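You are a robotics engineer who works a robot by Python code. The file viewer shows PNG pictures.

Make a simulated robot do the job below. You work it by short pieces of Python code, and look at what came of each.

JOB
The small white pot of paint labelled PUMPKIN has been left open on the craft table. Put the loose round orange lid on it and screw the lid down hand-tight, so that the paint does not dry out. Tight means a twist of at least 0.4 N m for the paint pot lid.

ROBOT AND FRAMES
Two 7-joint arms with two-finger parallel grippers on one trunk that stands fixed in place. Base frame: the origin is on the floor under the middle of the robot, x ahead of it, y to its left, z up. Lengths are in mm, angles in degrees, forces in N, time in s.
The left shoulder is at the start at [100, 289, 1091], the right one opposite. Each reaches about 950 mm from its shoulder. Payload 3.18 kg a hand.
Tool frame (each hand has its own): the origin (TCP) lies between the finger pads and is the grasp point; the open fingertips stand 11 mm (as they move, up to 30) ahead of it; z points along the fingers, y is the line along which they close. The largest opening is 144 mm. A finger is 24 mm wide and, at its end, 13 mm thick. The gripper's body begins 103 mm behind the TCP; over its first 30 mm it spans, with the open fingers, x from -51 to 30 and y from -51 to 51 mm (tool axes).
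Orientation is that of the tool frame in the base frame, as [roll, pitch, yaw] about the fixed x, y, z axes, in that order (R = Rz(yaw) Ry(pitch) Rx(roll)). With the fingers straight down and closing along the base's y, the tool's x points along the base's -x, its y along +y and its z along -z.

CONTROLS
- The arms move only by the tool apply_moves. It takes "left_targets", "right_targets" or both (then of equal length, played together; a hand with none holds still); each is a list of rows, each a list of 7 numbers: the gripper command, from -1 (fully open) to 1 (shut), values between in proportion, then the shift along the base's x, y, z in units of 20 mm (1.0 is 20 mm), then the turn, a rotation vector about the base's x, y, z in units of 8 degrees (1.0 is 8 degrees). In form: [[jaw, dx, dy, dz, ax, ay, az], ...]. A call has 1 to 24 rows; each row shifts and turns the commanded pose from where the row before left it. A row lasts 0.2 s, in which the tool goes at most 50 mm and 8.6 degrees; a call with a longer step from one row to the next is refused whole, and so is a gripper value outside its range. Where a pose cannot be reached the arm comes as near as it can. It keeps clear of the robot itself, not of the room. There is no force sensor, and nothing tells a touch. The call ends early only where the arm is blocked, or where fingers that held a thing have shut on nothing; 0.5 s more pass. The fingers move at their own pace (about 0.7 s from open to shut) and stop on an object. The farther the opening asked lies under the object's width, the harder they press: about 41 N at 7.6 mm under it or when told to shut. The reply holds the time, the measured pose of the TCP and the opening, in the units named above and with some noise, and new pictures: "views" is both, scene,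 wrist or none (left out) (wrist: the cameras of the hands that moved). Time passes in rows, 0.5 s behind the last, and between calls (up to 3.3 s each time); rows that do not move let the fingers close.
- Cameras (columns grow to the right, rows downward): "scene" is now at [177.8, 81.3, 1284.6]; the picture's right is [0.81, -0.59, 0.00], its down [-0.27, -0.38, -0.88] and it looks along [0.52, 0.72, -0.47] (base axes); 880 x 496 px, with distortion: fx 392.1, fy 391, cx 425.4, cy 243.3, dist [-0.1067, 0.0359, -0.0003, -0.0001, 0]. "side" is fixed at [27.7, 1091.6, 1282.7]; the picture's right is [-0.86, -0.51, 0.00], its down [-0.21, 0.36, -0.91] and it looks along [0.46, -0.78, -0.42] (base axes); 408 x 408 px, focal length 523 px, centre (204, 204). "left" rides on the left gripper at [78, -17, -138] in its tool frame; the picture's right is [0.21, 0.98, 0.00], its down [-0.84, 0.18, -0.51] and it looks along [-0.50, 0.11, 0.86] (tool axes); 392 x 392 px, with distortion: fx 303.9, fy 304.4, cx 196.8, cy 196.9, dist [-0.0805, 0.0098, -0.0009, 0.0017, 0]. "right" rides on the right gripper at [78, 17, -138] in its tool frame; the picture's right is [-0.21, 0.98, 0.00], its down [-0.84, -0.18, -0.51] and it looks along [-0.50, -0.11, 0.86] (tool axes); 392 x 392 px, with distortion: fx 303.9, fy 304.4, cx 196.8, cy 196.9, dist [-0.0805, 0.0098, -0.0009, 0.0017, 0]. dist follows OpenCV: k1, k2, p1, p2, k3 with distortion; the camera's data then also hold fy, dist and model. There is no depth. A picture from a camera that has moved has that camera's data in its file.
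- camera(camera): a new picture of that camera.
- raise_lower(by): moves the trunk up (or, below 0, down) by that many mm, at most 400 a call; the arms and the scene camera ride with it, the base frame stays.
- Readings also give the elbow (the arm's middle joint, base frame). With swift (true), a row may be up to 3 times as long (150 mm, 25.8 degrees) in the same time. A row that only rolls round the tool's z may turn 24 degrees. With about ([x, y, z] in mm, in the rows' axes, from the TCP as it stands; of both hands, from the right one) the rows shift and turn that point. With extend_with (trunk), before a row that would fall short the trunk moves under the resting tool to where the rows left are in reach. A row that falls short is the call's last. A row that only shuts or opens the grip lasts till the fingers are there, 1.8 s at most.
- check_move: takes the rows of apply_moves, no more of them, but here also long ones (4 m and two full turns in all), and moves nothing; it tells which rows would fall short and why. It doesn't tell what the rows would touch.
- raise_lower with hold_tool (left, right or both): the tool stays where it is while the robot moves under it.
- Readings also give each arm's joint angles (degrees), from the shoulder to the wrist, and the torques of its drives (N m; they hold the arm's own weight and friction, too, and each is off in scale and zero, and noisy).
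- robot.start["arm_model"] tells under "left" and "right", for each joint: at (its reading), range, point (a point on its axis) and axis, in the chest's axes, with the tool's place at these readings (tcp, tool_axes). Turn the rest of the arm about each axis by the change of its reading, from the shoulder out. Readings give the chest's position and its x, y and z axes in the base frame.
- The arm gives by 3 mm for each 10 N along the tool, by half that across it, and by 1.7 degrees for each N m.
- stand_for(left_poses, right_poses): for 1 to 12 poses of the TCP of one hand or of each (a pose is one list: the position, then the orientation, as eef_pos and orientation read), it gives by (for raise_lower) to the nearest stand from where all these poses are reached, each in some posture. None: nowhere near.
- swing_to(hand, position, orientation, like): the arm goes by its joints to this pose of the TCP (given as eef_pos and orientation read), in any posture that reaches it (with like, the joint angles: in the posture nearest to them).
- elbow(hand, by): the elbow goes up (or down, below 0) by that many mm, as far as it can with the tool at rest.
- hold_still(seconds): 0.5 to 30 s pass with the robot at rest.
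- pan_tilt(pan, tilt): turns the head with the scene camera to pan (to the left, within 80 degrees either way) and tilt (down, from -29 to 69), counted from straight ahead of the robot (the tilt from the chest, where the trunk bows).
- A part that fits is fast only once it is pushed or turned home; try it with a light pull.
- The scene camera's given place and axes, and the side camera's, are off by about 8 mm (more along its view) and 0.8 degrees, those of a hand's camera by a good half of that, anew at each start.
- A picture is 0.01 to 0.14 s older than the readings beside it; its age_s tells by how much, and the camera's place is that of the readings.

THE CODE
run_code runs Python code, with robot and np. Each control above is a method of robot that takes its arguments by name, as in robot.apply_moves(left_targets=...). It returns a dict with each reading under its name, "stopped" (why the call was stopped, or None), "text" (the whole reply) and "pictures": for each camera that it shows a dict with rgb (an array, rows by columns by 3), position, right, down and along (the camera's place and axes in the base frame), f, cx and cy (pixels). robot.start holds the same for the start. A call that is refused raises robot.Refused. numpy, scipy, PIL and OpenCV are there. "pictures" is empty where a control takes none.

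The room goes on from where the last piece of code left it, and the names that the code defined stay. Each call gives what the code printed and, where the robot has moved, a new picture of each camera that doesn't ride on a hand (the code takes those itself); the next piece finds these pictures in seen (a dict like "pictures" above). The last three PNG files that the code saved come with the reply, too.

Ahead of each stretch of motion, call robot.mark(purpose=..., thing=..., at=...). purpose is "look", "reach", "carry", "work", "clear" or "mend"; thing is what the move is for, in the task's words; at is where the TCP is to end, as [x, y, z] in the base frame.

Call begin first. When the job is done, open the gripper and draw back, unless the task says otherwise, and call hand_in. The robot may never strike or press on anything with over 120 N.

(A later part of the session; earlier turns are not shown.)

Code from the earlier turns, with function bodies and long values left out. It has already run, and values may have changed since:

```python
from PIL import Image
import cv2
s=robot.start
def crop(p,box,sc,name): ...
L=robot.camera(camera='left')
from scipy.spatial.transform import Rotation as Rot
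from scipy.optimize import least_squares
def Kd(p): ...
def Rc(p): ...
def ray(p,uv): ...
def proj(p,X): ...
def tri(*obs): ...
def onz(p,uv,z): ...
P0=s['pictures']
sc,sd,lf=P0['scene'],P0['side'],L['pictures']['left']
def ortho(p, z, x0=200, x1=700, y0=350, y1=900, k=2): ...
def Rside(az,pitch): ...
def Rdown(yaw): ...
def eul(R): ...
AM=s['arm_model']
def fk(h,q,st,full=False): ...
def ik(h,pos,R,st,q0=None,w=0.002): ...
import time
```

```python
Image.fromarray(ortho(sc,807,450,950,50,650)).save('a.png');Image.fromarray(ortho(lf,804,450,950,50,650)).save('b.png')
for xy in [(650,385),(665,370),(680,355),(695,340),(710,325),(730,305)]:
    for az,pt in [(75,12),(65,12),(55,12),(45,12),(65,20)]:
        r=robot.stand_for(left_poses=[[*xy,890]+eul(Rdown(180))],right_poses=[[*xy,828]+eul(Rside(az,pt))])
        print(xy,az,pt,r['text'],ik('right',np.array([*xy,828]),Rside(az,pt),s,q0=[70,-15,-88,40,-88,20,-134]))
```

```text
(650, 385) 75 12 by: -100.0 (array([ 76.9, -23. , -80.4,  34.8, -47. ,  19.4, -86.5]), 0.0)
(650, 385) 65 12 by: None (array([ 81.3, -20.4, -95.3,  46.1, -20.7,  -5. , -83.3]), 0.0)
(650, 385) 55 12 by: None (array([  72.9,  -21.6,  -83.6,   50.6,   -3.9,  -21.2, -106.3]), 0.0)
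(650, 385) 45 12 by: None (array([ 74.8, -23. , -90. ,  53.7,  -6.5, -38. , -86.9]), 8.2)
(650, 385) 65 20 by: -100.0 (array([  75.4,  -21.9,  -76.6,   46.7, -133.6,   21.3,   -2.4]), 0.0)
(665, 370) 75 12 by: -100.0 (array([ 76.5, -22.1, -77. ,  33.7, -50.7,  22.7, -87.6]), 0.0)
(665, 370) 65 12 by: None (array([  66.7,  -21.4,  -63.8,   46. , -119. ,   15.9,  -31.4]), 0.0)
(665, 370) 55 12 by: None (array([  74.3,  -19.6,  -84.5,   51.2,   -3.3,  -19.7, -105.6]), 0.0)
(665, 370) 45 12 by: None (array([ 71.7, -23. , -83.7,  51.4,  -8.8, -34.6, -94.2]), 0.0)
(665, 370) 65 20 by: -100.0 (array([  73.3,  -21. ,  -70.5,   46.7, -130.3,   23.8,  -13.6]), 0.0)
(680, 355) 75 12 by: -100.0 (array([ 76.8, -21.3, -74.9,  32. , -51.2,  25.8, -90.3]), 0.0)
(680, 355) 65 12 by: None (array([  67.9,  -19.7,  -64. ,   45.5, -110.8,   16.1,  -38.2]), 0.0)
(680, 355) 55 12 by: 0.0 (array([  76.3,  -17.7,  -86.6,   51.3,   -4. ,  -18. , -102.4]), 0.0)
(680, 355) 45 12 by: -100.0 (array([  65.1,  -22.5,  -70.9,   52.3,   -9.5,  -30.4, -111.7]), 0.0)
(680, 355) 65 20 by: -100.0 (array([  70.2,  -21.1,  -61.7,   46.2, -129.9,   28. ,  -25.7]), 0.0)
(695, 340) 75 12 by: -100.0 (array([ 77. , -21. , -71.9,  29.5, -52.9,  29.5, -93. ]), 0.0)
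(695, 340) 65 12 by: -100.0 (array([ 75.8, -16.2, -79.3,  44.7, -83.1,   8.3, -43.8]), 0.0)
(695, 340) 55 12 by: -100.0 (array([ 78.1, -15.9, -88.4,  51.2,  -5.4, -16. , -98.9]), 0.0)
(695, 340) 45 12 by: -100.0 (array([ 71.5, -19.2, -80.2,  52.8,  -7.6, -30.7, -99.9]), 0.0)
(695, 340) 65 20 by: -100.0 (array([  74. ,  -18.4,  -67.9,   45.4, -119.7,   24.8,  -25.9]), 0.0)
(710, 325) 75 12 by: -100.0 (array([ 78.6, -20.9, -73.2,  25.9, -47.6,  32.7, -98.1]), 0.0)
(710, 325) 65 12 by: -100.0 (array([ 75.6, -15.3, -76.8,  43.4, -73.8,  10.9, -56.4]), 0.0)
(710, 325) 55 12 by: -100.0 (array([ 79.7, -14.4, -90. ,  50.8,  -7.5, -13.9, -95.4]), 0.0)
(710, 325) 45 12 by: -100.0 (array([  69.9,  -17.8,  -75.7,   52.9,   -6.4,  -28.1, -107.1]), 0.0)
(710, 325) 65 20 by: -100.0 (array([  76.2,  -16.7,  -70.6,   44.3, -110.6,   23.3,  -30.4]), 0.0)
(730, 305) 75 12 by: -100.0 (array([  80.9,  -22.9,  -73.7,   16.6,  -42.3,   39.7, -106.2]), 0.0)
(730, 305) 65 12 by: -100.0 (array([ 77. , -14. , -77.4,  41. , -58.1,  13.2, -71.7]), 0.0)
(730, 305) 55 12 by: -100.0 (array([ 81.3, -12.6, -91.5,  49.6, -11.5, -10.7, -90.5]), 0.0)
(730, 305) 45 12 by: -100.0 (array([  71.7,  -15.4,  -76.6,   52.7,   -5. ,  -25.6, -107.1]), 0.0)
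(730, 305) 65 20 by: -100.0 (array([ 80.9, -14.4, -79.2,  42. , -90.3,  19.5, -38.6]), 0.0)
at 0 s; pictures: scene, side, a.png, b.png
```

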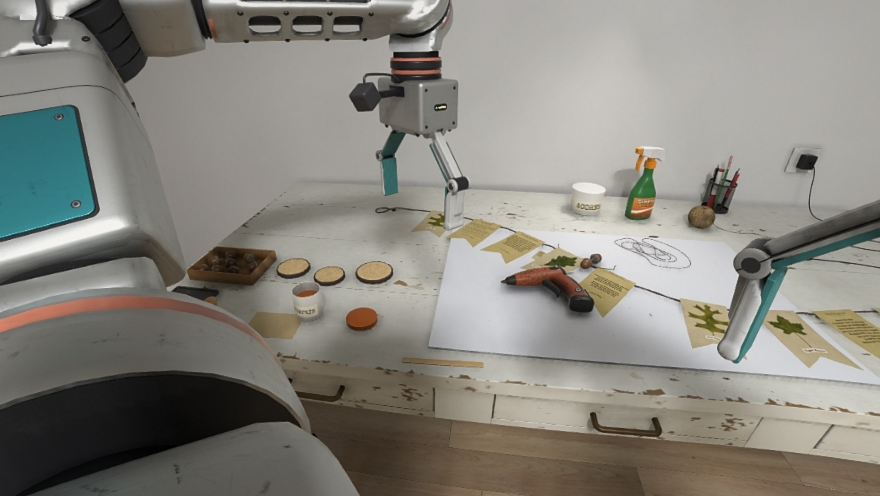

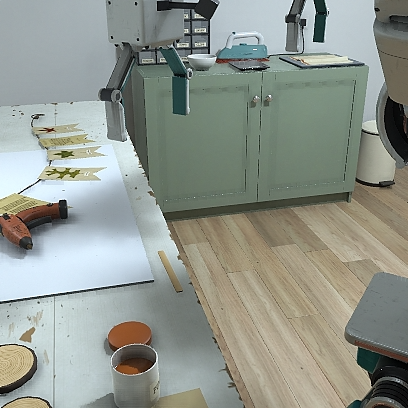

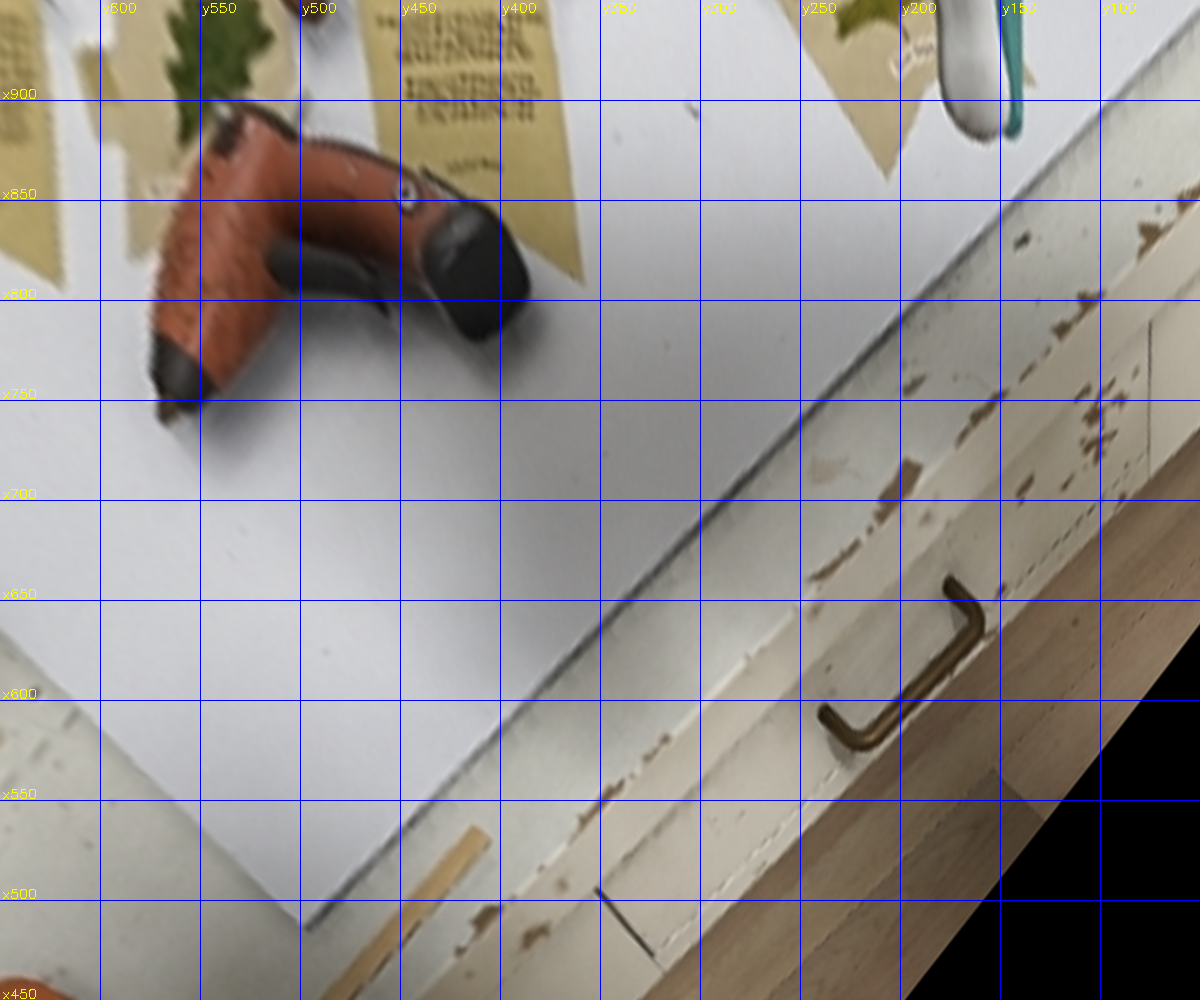

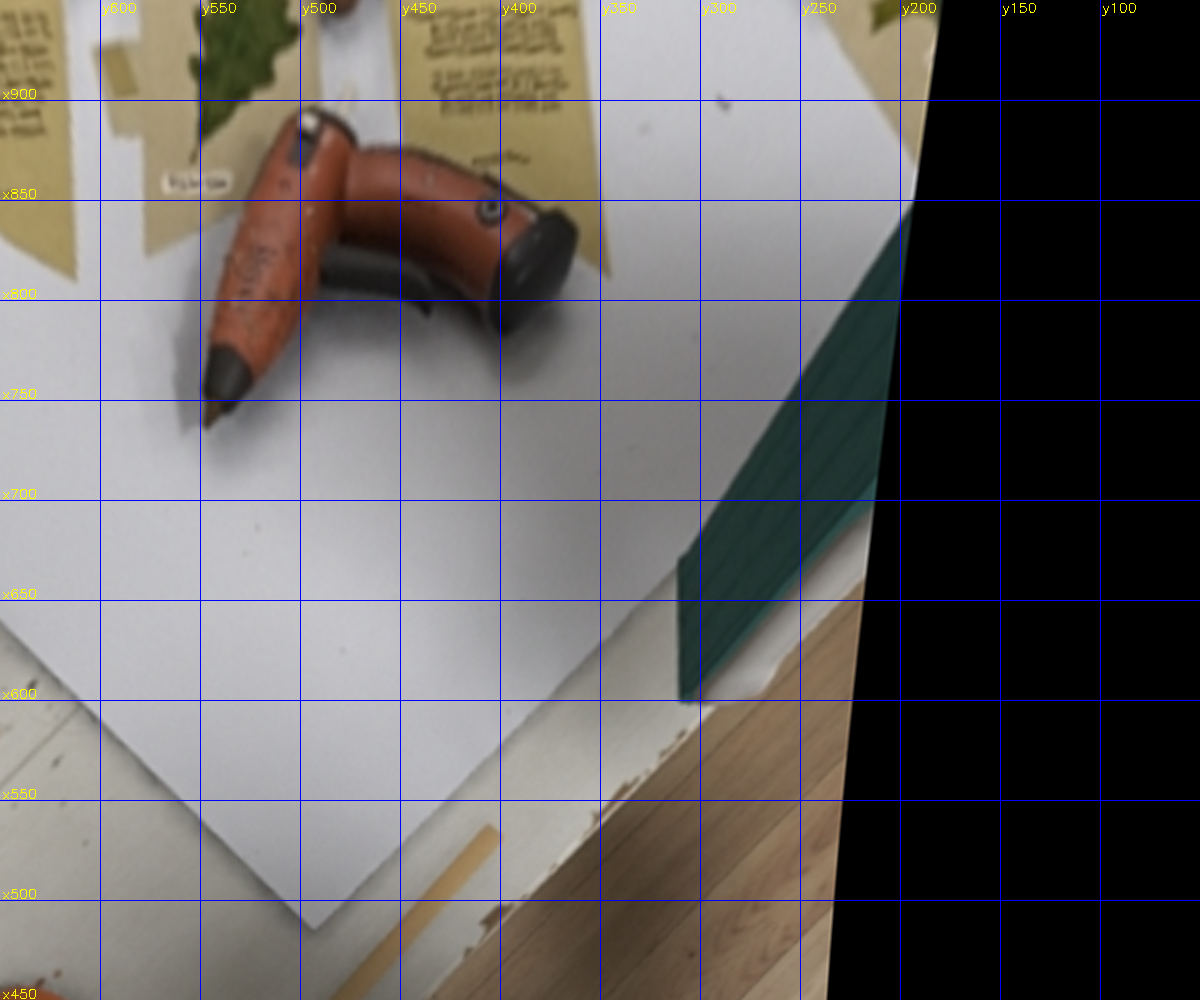

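```python
def pose(st,h): return np.array(st[h+'_eef_pos'],float),Rot.from_euler('xyz',st[h+'_orientation'],degrees=True)
def jaw(g): return float(np.clip(1-2*g/144,-1,1))
def torows(p0,R0,seq):
    rows=[]
    for p,R,g in seq:
        p=np.array(p,float)
        rows.append([jaw(g)]+[float(v) for v in (p-p0)/20]+[float(v) for v in (R*R0.inv()).as_rotvec(degrees=True)/8]);p0,R0=p,R
    return rows
def show(r): print(r['text'])
for W,az,pt in [((710,325),55,12),((700,335),55,12),((710,325),50,12),((710,325),60,15),((725,310),55,15)]:
    Rr=Rside(az,pt);g=np.array([*W,828.]);pre=g-Rr.apply([0,0,110])
    print(W,az,pt);show(robot.check_move(right_targets=torows(*pose(s,'right'),[(pre,Rr,100),(g,Rr,100)])))
seq=[((350,715,950),Rdown(200),100),((350,715,850),Rdown(200),100),((350,715,900),Rdown(200),100),((710,325,900),Rdown(145),100),((710,325,855),Rdown(145),100),((710,325,940),Rdown(145),100),((423,633,930),Rdown(280),100),((423,633,828),Rdown(280),100),((423,633,930),Rdown(280),100),((710,325,930),Rdown(270),100),((710,325,880),Rdown(270),100),((710,325,880),Rdown(150),100),((710,325,880),Rdown(30),100),((710,325,880),Rdown(-40),100)]
show(robot.check_move(left_targets=torows(*pose(s,'left'),seq)))
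q=s['left_joint angles']
for p,R,g in seq:
    q,e=ik('left',np.array(p),R,s,q);print(p,round(eul(R)[2]),q,e)
```

```text
(710, 325) 55 12
right hand would fall short: row 2 (row 2: the arm would meet the robot's body; short by 12.0 mm and 0.0 degrees; another posture of the arm reaches the last pose; with extend_with the robot looks for a place from which the rows are in reach)
(700, 335) 55 12
right hand would fall short: row 2 (row 2: the arm would meet the robot's body; short by 21.0 mm and 0.0 degrees; another posture of the arm reaches the last pose; with extend_with the robot looks for a place from which the rows are in reach)
(710, 325) 50 12
right hand would fall short: row 2 (row 2: the arm would meet the robot's body; short by 21.0 mm and 0.0 degrees; another posture of the arm reaches the last pose; with extend_with the robot looks for a place from which the rows are in reach)
(710, 325) 60 15
every row is in reach
(725, 310) 55 15
right hand would fall short: row 2 (row 2: the arm would meet the robot's body; short by 11.0 mm and 0.0 degrees; another posture of the arm reaches the last pose; with extend_with the robot looks for a place from which the rows are in reach)
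every row is in reach
(350, 715, 950) -160 [ 49.3 118.6 -43.3  98.1 143.  -99.7  38.9] 0.0
(350, 715, 850) -160 [ 51.  114.  -55.9 100.9 130.9 -84.6  34.8] 0.0
(350, 715, 900) -160 [ 49.7 116.9 -49.6 100.1 137.  -91.3  36.3] 0.0
(710, 325, 900) 145 [  96.8   33.9  -66.1   68.3  127.  -134.8   46.6] 0.0
(710, 325, 855) 145 [  91.7   34.   -64.6   69.3  120.6 -129.9   43. ] 0.0
(710, 325, 940) 145 [ 101.3   33.2  -67.1   66.6  132.8 -139.7   49.8] 0.0
(423, 633, 930) -80 [  97.7   95.4  -70.   104.   140.8 -129.7  156. ] 0.0
(423, 633, 828) -80 [  92.8   97.   -82.   105.8  123.6 -105.   142. ] 0.0
(423, 633, 930) -80 [  97.1   95.4  -69.5  104.   140.8 -129.6  155.9] 0.0
(710, 325, 930) -90 [ 105.8   34.9  -77.7   67.1  132.7 -129.2  168.4] 0.0
(710, 325, 880) -90 [ 100.4   35.6  -76.6   68.9  126.3 -123.7  165.4] 0.0
(710, 325, 880) 150 [  89.    31.3  -54.1   68.9  123.  -143.    55.6] 0.0
(710, 325, 880) 30 [  82.3   25.6  -38.2   68.9  126.8 -164.   -51.3] 0.0
(710, 325, 880) -40 [  82.3   25.6  -38.2   68.9  126.8 -164.  -121.3] 0.0
at 0 s; pictures: scene, side
```

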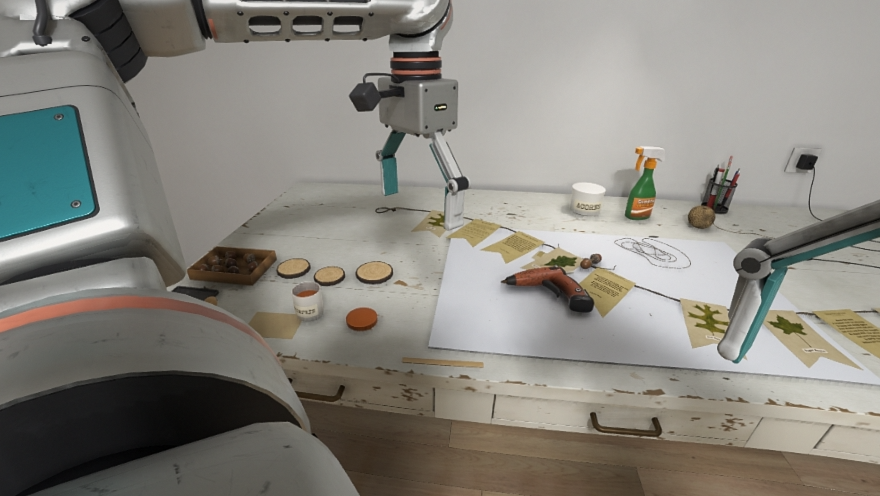

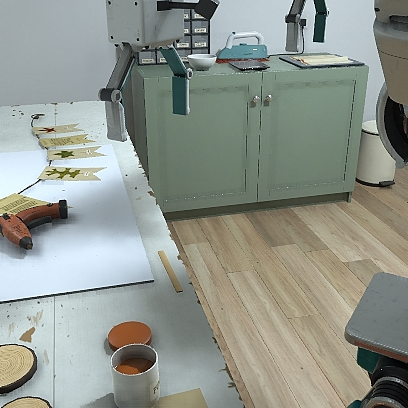

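```python
for W in [(710,325),(725,310),(740,295),(755,280)]:
  for az in (55,60,65,70):
    out=[]
    for pt in (10,14,18):
        Rr=Rside(az,pt);g=np.array([*W,826.]);pre=g-Rr.apply([0,0,110])
        t=robot.check_move(right_targets=torows(*pose(s,'right'),[(pre,Rr,100),(g,Rr,100),(g+Rr.apply([0,0,10]),Rr,100),(g+Rr.apply([0,0,20]),Rr,100),(g+Rr.apply([0,0,30]),Rr,100)]))['text']
        out.append(t.replace('right hand would fall short: ','')[:60])
    print(W,az,out)
```

```text
(710, 325) 55 ["row 4, 5 (row 4: the arm would meet the robot's body; short ", "row 2, 4, 5 (row 2: the arm would meet the robot's body; sho", "row 2, 4, 5 (row 2: the arm would meet the robot's body; sho"]
(710, 325) 60 ["row 4, 5 (row 4: the arm would meet the robot's body; short ", "row 4, 5 (row 4: the arm would meet the robot's body; short ", "row 4, 5 (row 4: the arm would meet the robot's body; short "]
(710, 325) 65 ["row 3, 4, 5 (row 3: the arm would meet the robot's body; sho", "row 3, 4, 5 (row 3: the arm would meet the robot's body; sho", "row 4, 5 (row 4: the arm would meet the robot's body; short "]
(710, 325) 70 ["row 2, 3, 4, 5 (row 2: the arm would meet the robot's body; ", "row 2, 3, 4, 5 (row 2: the arm would meet the robot's body; ", "row 3, 4, 5 (row 3: the arm would meet the robot's body; sho"]
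(725, 310) 55 ["row 4, 5 (row 4: the arm would meet the robot's body; short ", "row 3, 5 (row 3: the arm would meet the robot's body; short ", "row 2, 5 (row 2: the arm would meet the robot's body; short "]
(725, 310) 60 ["row 4, 5 (row 4: the arm would meet the robot's body; short ", "row 4, 5 (row 4: the arm would meet the robot's body; short ", "row 4, 5 (row 4: the arm would meet the robot's body; short "]
(725, 310) 65 ["row 3, 4, 5 (row 3: the arm would meet the robot's body; sho", "row 3, 4, 5 (row 3: the arm would meet the robot's body; sho", "row 4, 5 (row 4: the arm would meet the robot's body; short "]
(725, 310) 70 ["row 2, 3, 4, 5 (row 2: the arm would meet the robot's body; ", "row 3, 4, 5 (row 3: the arm would meet the robot's body; sho", "row 3, 4, 5 (row 3: the arm would meet the robot's body; sho"]
(740, 295) 55 ["row 5 (row 5: the arm would meet the robot's body; short by ", "row 5 (row 5: the arm would meet the robot's body; short by ", "row 2, 5 (row 2: the arm would meet the robot's body; short "]
(740, 295) 60 ["row 4, 5 (row 4: the arm would meet the robot's body; short ", "row 4, 5 (row 4: the arm would meet the robot's body; short ", "row 5 (row 5: the arm would meet the robot's body; short by "]
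(740, 295) 65 ["row 3, 4, 5 (row 3: the arm would meet the robot's body; sho", "row 3, 4, 5 (row 3: the arm would meet the robot's body; sho", "row 4, 5 (row 4: the arm would meet the robot's body; short "]
(740, 295) 70 ["row 2, 3, 4, 5 (row 2: the arm would meet the robot's body; ", "row 3, 4, 5 (row 3: the arm would meet the robot's body; sho", "row 3, 4, 5 (row 3: the arm would meet the robot's body; sho"]
(755, 280) 55 ["row 5 (row 5: the arm would meet the robot's body; short by ", "row 5 (row 5: the arm would meet the robot's body; short by ", "row 5 (row 5: the arm would meet the robot's body; short by "]
(755, 280) 60 ["row 4, 5 (row 4: the arm would meet the robot's body; short ", "row 4, 5 (row 4: the arm would meet the robot's body; short ", "row 5 (row 5: the arm would meet the robot's body; short by "]
(755, 280) 65 ["row 2, 4, 5 (row 2: the arm would meet the robot's body; sho", "row 3, 4, 5 (row 3: the arm would meet the robot's body; sho", "row 4, 5 (row 4: the arm would meet the robot's body; short "]
(755, 280) 70 ["row 2, 3, 4, 5 (row 2: the arm would meet the robot's body; ", "row 2, 3, 4, 5 (row 2: the arm would meet the robot's body; ", "row 3, 4, 5 (row 3: the arm would meet the robot's body; sho"]
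at 0 s; pictures: scene, side
```

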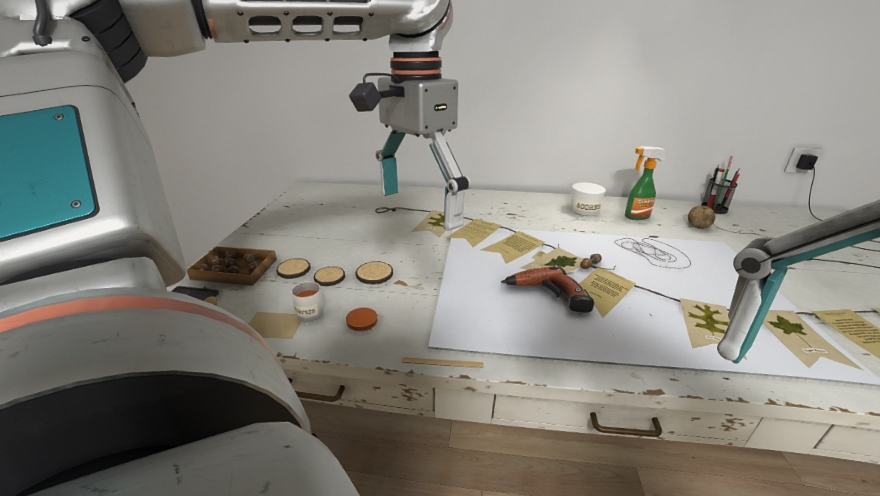

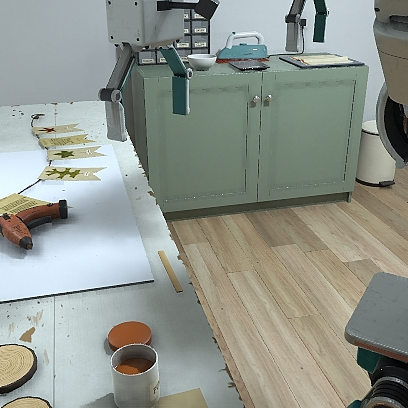

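```python
for W in [(700,335),(715,320),(730,305)]:
  for az in (55,60):
    Rr=Rside(az,13);g=np.array([*W,826.])
    lp=[[350,715,950]+eul(Rdown(200)),[350,715,850]+eul(Rdown(200)),[423,633,826]+eul(Rdown(280)),[*W,950]+eul(Rdown(270)),[*W,850]+eul(Rdown(150)),[*W,880]+eul(Rdown(30))]
    rp=[list(map(float,g+Rr.apply([0,0,d])))+eul(Rr) for d in (-110,0,25)]
    print(W,az,robot.stand_for(left_poses=lp,right_poses=rp)['text'])
```

```text
(700, 335) 55 by: None
(700, 335) 60 by: None
(715, 320) 55 by: None
(715, 320) 60 by: -100.0
(730, 305) 55 by: None
(730, 305) 60 by: -100.0
at 0 s; pictures: scene, side
```

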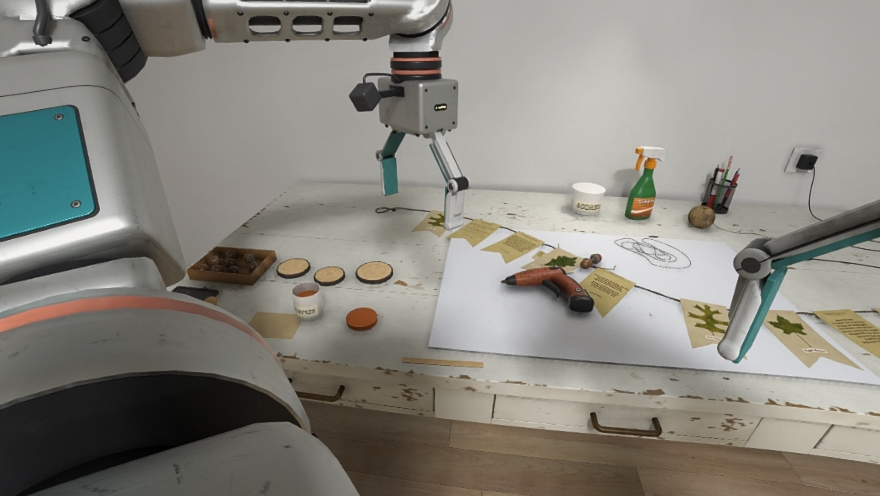

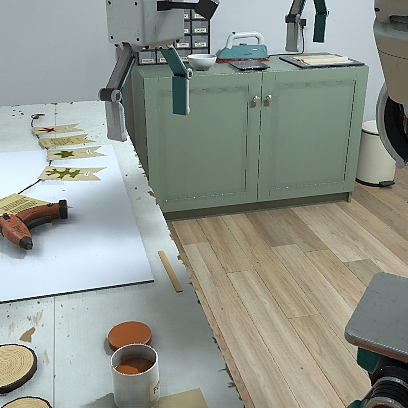

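```python
robot.mark(purpose='reach',thing='pot of paint labelled PUMPKIN',at=[469,498,984])
st=robot.raise_lower(by=-100);show(st)
PICS={'left':[(lf,s)],'right':[(P0['right'],s)]}
def snap(h,name=None,k=2):
    r=robot.camera(camera=h);p=r['pictures'][h]
    PICS[h].append((p,st))
    if name: crop(p,(0,0,392,392),k,name)
    return p
l1=snap('left','a.png')
```

```text
clock: 2.0
left_eef_pos: [501.9, 500.2, 892.5]
left_orientation: [-179.9, -14.1, -179.9]
left_finger_gap: 143.8
left_joint angles: [22.3, 123.0, 13.0, 105.4, 163.7, -114.9, 58.1]
left_joint torques: [14.46, 15.91, 8.43, -5.55, 0.25, -0.22, -0.02]
left_elbow: [238.9, 588.5, 1176.0]
right_eef_pos: [441.7, 17.8, 1010.4]
right_orientation: [-179.9, -6.1, 180.0]
right_finger_gap: 143.4
right_joint angles: [158.9, 8.5, -80.6, 96.9, -90.1, 121.7, -126.9]
right_joint torques: [18.93, 3.78, 8.27, -5.29, 0.13, 0.17, -0.05]
right_elbow: [466.1, -310.8, 1188.9]
trunk travel left (down, up): [-74.0, 295.0]
chest position: [149.9, 0.2, 994.7]
chest axes: [[0.8213, -0.0001, -0.5705], [0.0, 1.0, -0.0002], [0.5705, 0.0001, 0.8213]]
head pan, tilt: [54.0, 27.8]
the left hand was carried 32.0 mm aside
the right hand was carried 23.0 mm aside
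at 2 s; pictures: scene, side, a.png
```

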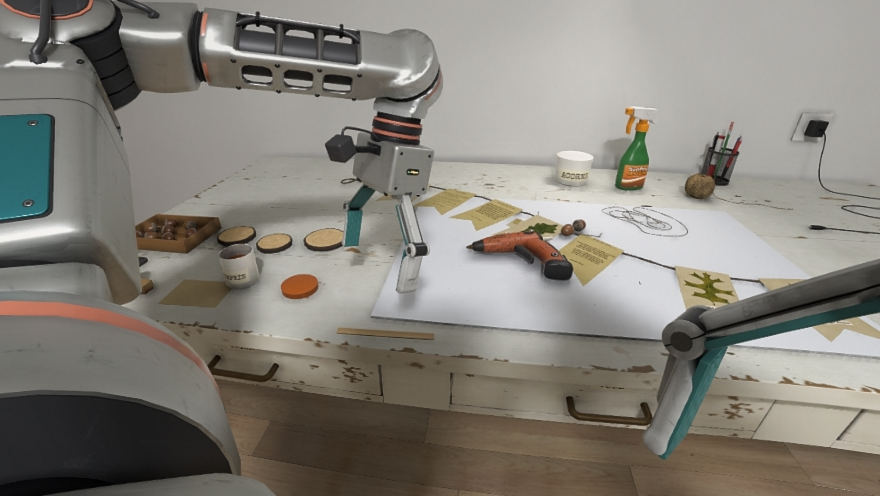

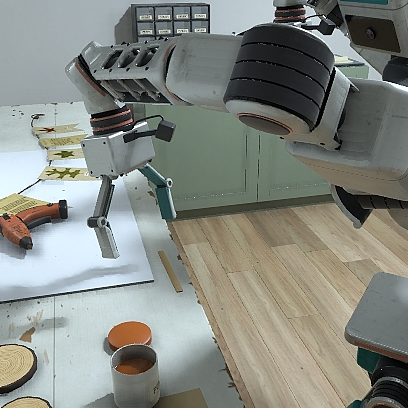

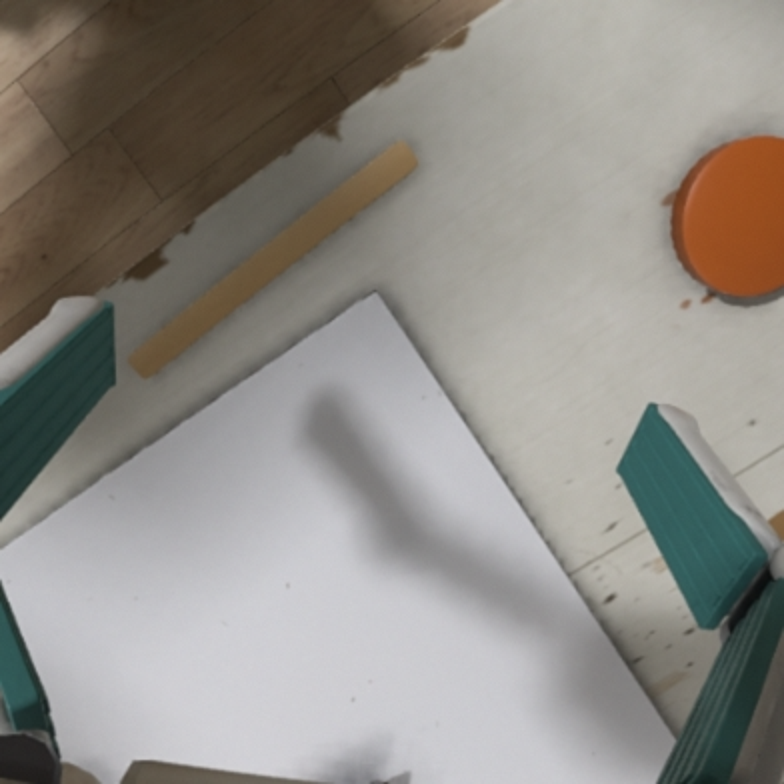

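```python
sc1,sd1=seen['scene'],seen['side']
W=(730,305)
seq=[((350,715,925),Rdown(200),100),((350,715,850),Rdown(200),100),((350,715,900),Rdown(200),100),((*W,900),Rdown(145),100),((*W,855),Rdown(145),100),((*W,930),Rdown(145),100),((423,633,930),Rdown(280),100),((423,633,826),Rdown(280),100),((423,633,930),Rdown(280),100),((*W,930),Rdown(270),100),((*W,880),Rdown(270),100),((*W,880),Rdown(150),100),((*W,880),Rdown(30),100),((*W,880),Rdown(-40),100)]
show(robot.check_move(left_targets=torows(*pose(st,'left'),seq)))
q=st['left_joint angles']
for p,R,g in seq:
    q,e=ik('left',np.array(p),R,st,q);print(p,round(eul(R)[2]),q,e)
for W in [(710,325),(725,310),(740,295)]:
  for az in (55,60,65,70):
    out=[]
    for pt in (10,14,18):
        Rr=Rside(az,pt);g=np.array([*W,826.]);pre=g-Rr.apply([0,0,110])
        t=robot.check_move(right_targets=torows(*pose(st,'right'),[(pre,Rr,100),(g,Rr,100),(g+Rr.apply([0,0,10]),Rr,100),(g+Rr.apply([0,0,20]),Rr,100),(g+Rr.apply([0,0,30]),Rr,100)]))['text']
        out.append(t.replace('right hand would fall short: ','')[:60])
    print(W,az,out)
```

```text
every row is in reach
(350, 715, 925) -160 [  91.6  120.6  -44.6   99.   155.  -128.6   53.1] 0.0
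(350, 715, 850) -160 [  96.6  121.   -58.5  104.4  142.8 -113.7   45.2] 0.0
(350, 715, 900) -160 [  90.4  122.3  -48.7  101.1  150.4 -120.    47.4] 0.0
(730, 305, 900) 145 [ 132.1   37.2  -74.3   76.6  148.1 -144.    62.4] 0.0
(730, 305, 855) 145 [ 125.6   38.3  -71.3   79.9  141.3 -140.2   60.3] 0.0
(730, 305, 930) 145 [ 136.2   36.   -76.1   73.8  152.8 -146.9   63.9] 0.0
(423, 633, 930) -80 [  88.2  107.2  -30.8  105.8  162.  -141.2  161.8] 0.0
(423, 633, 826) -80 [  89.6  111.7  -50.5  112.9  139.7 -110.8  141.6] 0.0
(423, 633, 930) -80 [  75.9  115.3  -27.   105.8  156.8 -124.8  147.2] 0.0
(730, 305, 930) -90 [ -18.8  147.    59.5   73.8  156.8 -110.6  158.7] 0.0
(730, 305, 880) -90 [ -22.1  145.2   58.6   78.2  150.8 -103.5  157.2] 0.0
(730, 305, 880) 150 [ -36.4  141.2   83.2   78.2  144.9 -121.2   51.1] 0.0
(730, 305, 880) 30 [ -56.   143.9  116.1   78.2  148.5 -153.5  -44.7] 0.0
(730, 305, 880) -40 [ -59.2  145.4  121.8   78.2  154.  -164.  -105.7] 0.0
(710, 325) 55 ['row 1, 2, 3, 4, 5 (row 1: joint 5 at its end (1 is at the sh', 'row 1, 2, 3, 4, 5 (row 1: joint 5 at its end (1 is at the sh', 'row 1, 2, 3, 4, 5 (row 1: joint 5 at its end (1 is at the sh']
(710, 325) 60 ['row 1, 2, 3, 4, 5 (row 1: joint 5 at its end (1 is at the sh', 'row 1, 2 (row 1: joint 5 at its end (1 is at the shoulder); ', 'row 1 (row 1: joint 5 at its end (1 is at the shoulder); sho']
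(710, 325) 65 ['every row is in reach', 'every row is in reach', 'every row is in reach']
(710, 325) 70 ['every row is in reach', 'every row is in reach', 'every row is in reach']
(725, 310) 55 ['row 1, 2, 3, 4, 5 (row 1: joint 5 at its end (1 is at the sh', 'row 1, 2, 3, 4, 5 (row 1: joint 5 at its end (1 is at the sh', 'row 1, 2, 3, 4, 5 (row 1: joint 5 at its end (1 is at the sh']
(725, 310) 60 ['row 1, 2, 5 (row 1: joint 5 at its end (1 is at the shoulder', 'row 1, 2 (row 1: joint 5 at its end (1 is at the shoulder); ', 'every row is in reach']
(725, 310) 65 ['every row is in reach', 'every row is in reach', 'every row is in reach']
(725, 310) 70 ['every row is in reach', 'every row is in reach', 'every row is in reach']
(740, 295) 55 ['row 1, 2, 3, 4, 5 (row 1: joint 5 at its end (1 is at the sh', 'row 1, 2, 3, 4, 5 (row 1: joint 5 at its end (1 is at the sh', 'row 1, 2 (row 1: joint 5 at its end (1 is at the shoulder); ']
(740, 295) 60 ['every row is in reach', 'every row is in reach', 'every row is in reach']
(740, 295) 65 ['every row is in reach', 'every row is in reach', 'every row is in reach']
(740, 295) 70 ['every row is in reach', 'every row is in reach', 'every row is in reach']
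at 2 s; pictures: scene, side
```

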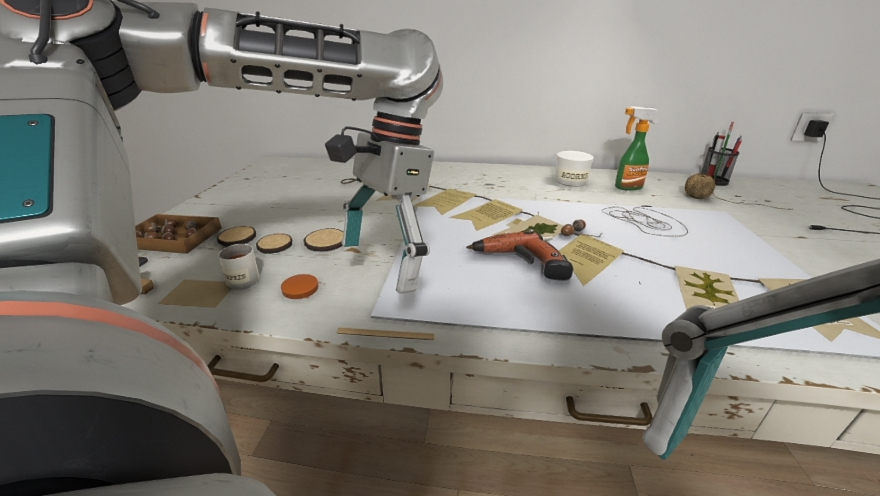

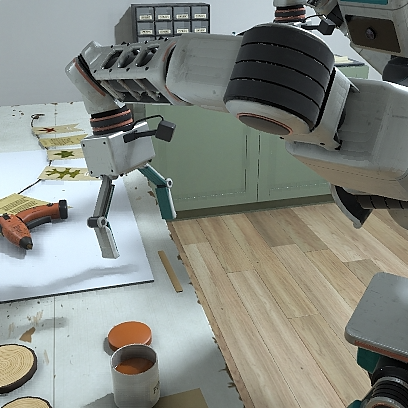

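```python
from scipy.interpolate import BSpline
CMD={h:[*pose(st,h),144.] for h in('left','right')}
def path(h,pts,R1=None,g1=None,n=None,vmax=42,wmax=8.0,rspan=(0,1),gspan=(0,1),rv=None,start=None):
    """smooth B-spline from the commanded pose by the control points pts (the last one is reached)"""
    p0,R0,g0=start or CMD[h];C=np.array([p0]+[np.array(p,float) for p in pts]);k=min(2,len(C)-1)
    t=np.r_[np.zeros(k),np.linspace(0,1,len(C)-k+1),np.ones(k)]
    D=BSpline(t,C,k)(np.linspace(0,1,600));S=np.r_[0,np.cumsum(np.linalg.norm(np.diff(D,axis=0),axis=1)+1e-9)]
    if rv is None: rv=((R1 if R1 is not None else R0)*R0.inv()).as_rotvec(degrees=True)
    rv=np.array(rv,float);g1=g0 if g1 is None else g1
    def prof(u,a=0.25):
        v=1/(1-a);u=np.clip(u,0,1)
        return np.where(u<a,v*u*u/2/a,np.where(u>1-a,1-v*(1-u)**2/2/a,v*(u-a/2)))
    for m in ([n] if n else range(1,80)):
        u=np.arange(m+1)/m;f=prof(u);fr=prof((u-rspan[0])/(rspan[1]-rspan[0]))
        if np.diff(f).max()*S[-1]<=vmax and np.diff(fr).max()*np.linalg.norm(rv)<=wmax: break
    fg=np.clip((u-gspan[0])/(gspan[1]-gspan[0]),0,1)
    return [(np.array([np.interp(f[i]*S[-1],S,D[:,j]) for j in range(3)]),Rot.from_rotvec(rv*fr[i],degrees=True)*R0,g0+(g1-g0)*fg[i]) for i in range(1,m+1)]
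LOG=[]
def rep(h):
    p,R=pose(st,h)
    print(h,'t',st['clock'],'pos',p,'ori',st[h+'_orientation'],'gap',st[h+'_finger_gap'],'err',(p-CMD[h][0]).round(1),(R*CMD[h][1].inv()).as_rotvec(degrees=True).round(1),'\n   q',st[h+'_joint angles'],'tau',st[h+'_joint torques'])
def run(left=None,right=None,dry=False,quiet=False,check=True):
    global st
    Q={h:list(v) for h,v in(('left',left),('right',right)) if v}
    n=max(len(v) for v in Q.values())
    for v in Q.values(): v+= [v[-1]]*(n-len(v))
    assert n<=24,n
    kw={h+'_targets':torows(CMD[h][0],CMD[h][1],v) for h,v in Q.items()}
    if check or dry:
        t=robot.check_move(**kw)['text']
        if dry or 'fall short' in t:
            print(n,'rows:',t)
            if dry: return
            raise RuntimeError('short')
    st=robot.apply_moves(**kw);LOG.append(st)
    for h,v in Q.items():
        CMD[h]=list(v[-1])
        if not quiet: rep(h)
    if st['stopped']: print(st['text']);raise RuntimeError(st['stopped'])
robot.mark(purpose='reach',thing='pot of paint labelled PUMPKIN',at=[351,715,915])
run(left=path('left',[(400,645,940),(351,715,930),(351,715,915)],Rdown(210),95))
show(st)
l2=snap('left','a.png',3)
```

```text
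left t 4.3 pos [352.4 713.7 915.3] ori [-179.8, -0.1, -150.0] gap 95.6 err [ 1.4 -1.3  0.3] [-0.2 -0.   0. ] 
   q [85.2, 123.8, -45.2, 99.7, 152.6, -118.7, 55.8] tau [0.99, 14.38, 9.08, -2.91, -0.01, 0.24, -0.04]
clock: 4.3
left_eef_pos: [352.4, 713.7, 915.3]
left_orientation: [-179.8, -0.1, -150.0]
left_finger_gap: 95.6
left_joint angles: [85.2, 123.8, -45.2, 99.7, 152.6, -118.7, 55.8]
left_joint torques: [0.99, 14.38, 9.08, -2.91, -0.01, 0.24, -0.04]
left_elbow: [38.7, 602.8, 1115.1]
right_eef_pos: [441.4, 17.6, 1010.3]
right_orientation: [-179.9, -6.1, 180.0]
right_finger_gap: 144.3
right_joint angles: [158.7, 8.5, -80.7, 96.9, -90.1, 121.6, -126.9]
right_joint torques: [18.32, 3.81, 7.88, -5.41, 0.11, 0.05, -0.03]
right_elbow: [466.1, -310.8, 1188.9]
left joints allow a turn about the tool's z of: [250.0, -150.0]
trunk travel left (down, up): [-74.0, 295.0]
chest position: [150.1, 0.2, 995.2]
chest axes: [[0.8229, 0.0001, -0.5682], [-0.0001, 1.0, 0.0], [0.5682, 0.0, 0.8229]]
head pan, tilt: [54.0, 27.8]
at 4 s; pictures: scene, side, a.png
```

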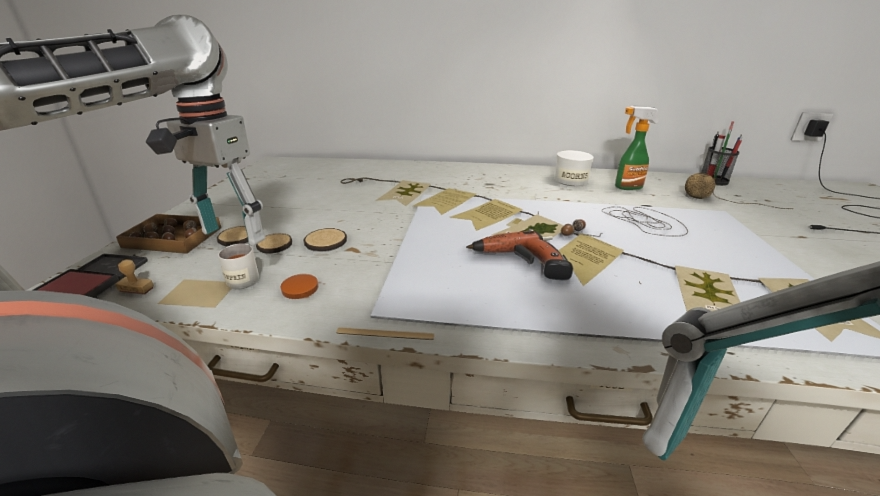

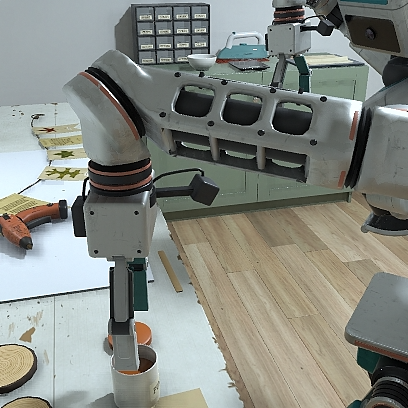

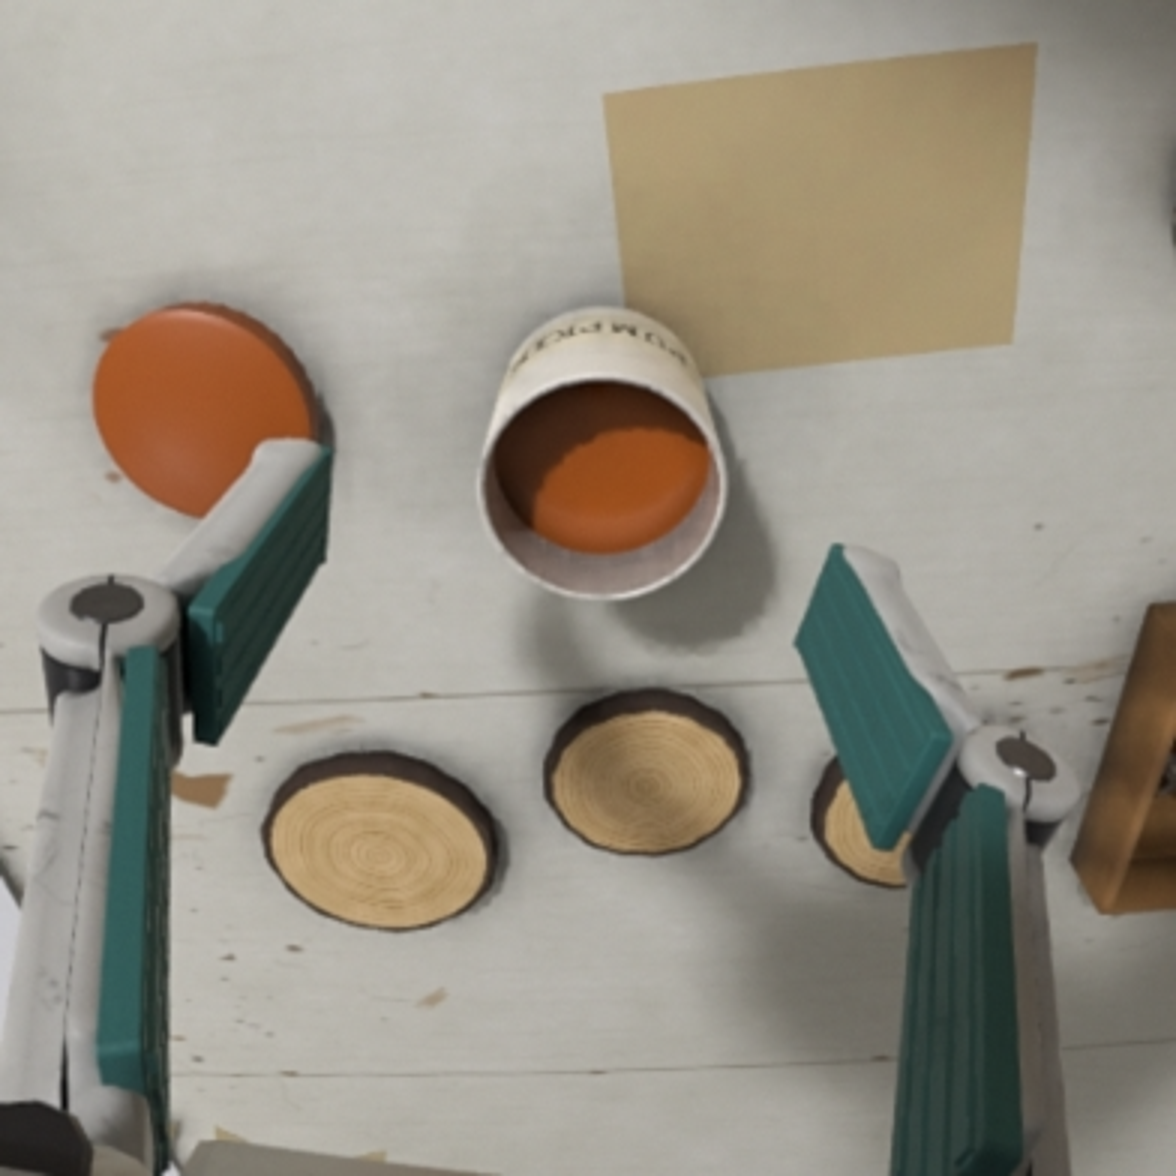

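```python
sc2,sd2=seen['scene'],seen['side']
def avg(h,n=5):
    ps=[robot.camera(camera=h)['pictures'][h] for _ in range(n)]
    p=dict(ps[-1]);p['rgb']=np.mean([q['rgb'] for q in ps],0).round().astype(np.uint8)
    for k in('position','right','down','along'): p[k]=np.mean([q[k] for q in ps],0)
    return p,ps
l2,ps=avg('left');print([p['position'] for p in ps])
for n,p in zip('abc',(lf,l1,l2)): Image.fromarray(ortho(p,799,300,700,380,840,2.5)).save(n+'.png')
for p,S in((lf,s),(l1,PICS['left'][1][1]),(l2,st)):
    t,R=pose(S,'left');print(R.inv().apply(p['position']-t).round(2),(Rc(p)@R.as_matrix()).round(4).tolist())
```

```text
[array([ 292. ,  661.4, 1053.5]), array([ 292. ,  661.4, 1053.5]), array([ 292. ,  661.4, 1053.5]), array([ 292. ,  661.4, 1053.5]), array([ 292. ,  661.4, 1053.5])]
[  79.28  -16.11 -139.91] [[0.208, 0.9781, -0.0015], [-0.8432, 0.1786, -0.5071], [-0.4957, 0.1067, 0.8619]]
[  79.22  -16.07 -138.34] [[0.2082, 0.9781, -0.0034], [-0.8429, 0.1776, -0.5079], [-0.4962, 0.1086, 0.8614]]
[  78.7   -15.57 -138.01] [[0.2108, 0.9775, -0.0024], [-0.843, 0.1806, -0.5067], [-0.4948, 0.1088, 0.8621]]
at 4 s; pictures: a.png, b.png, c.png
```

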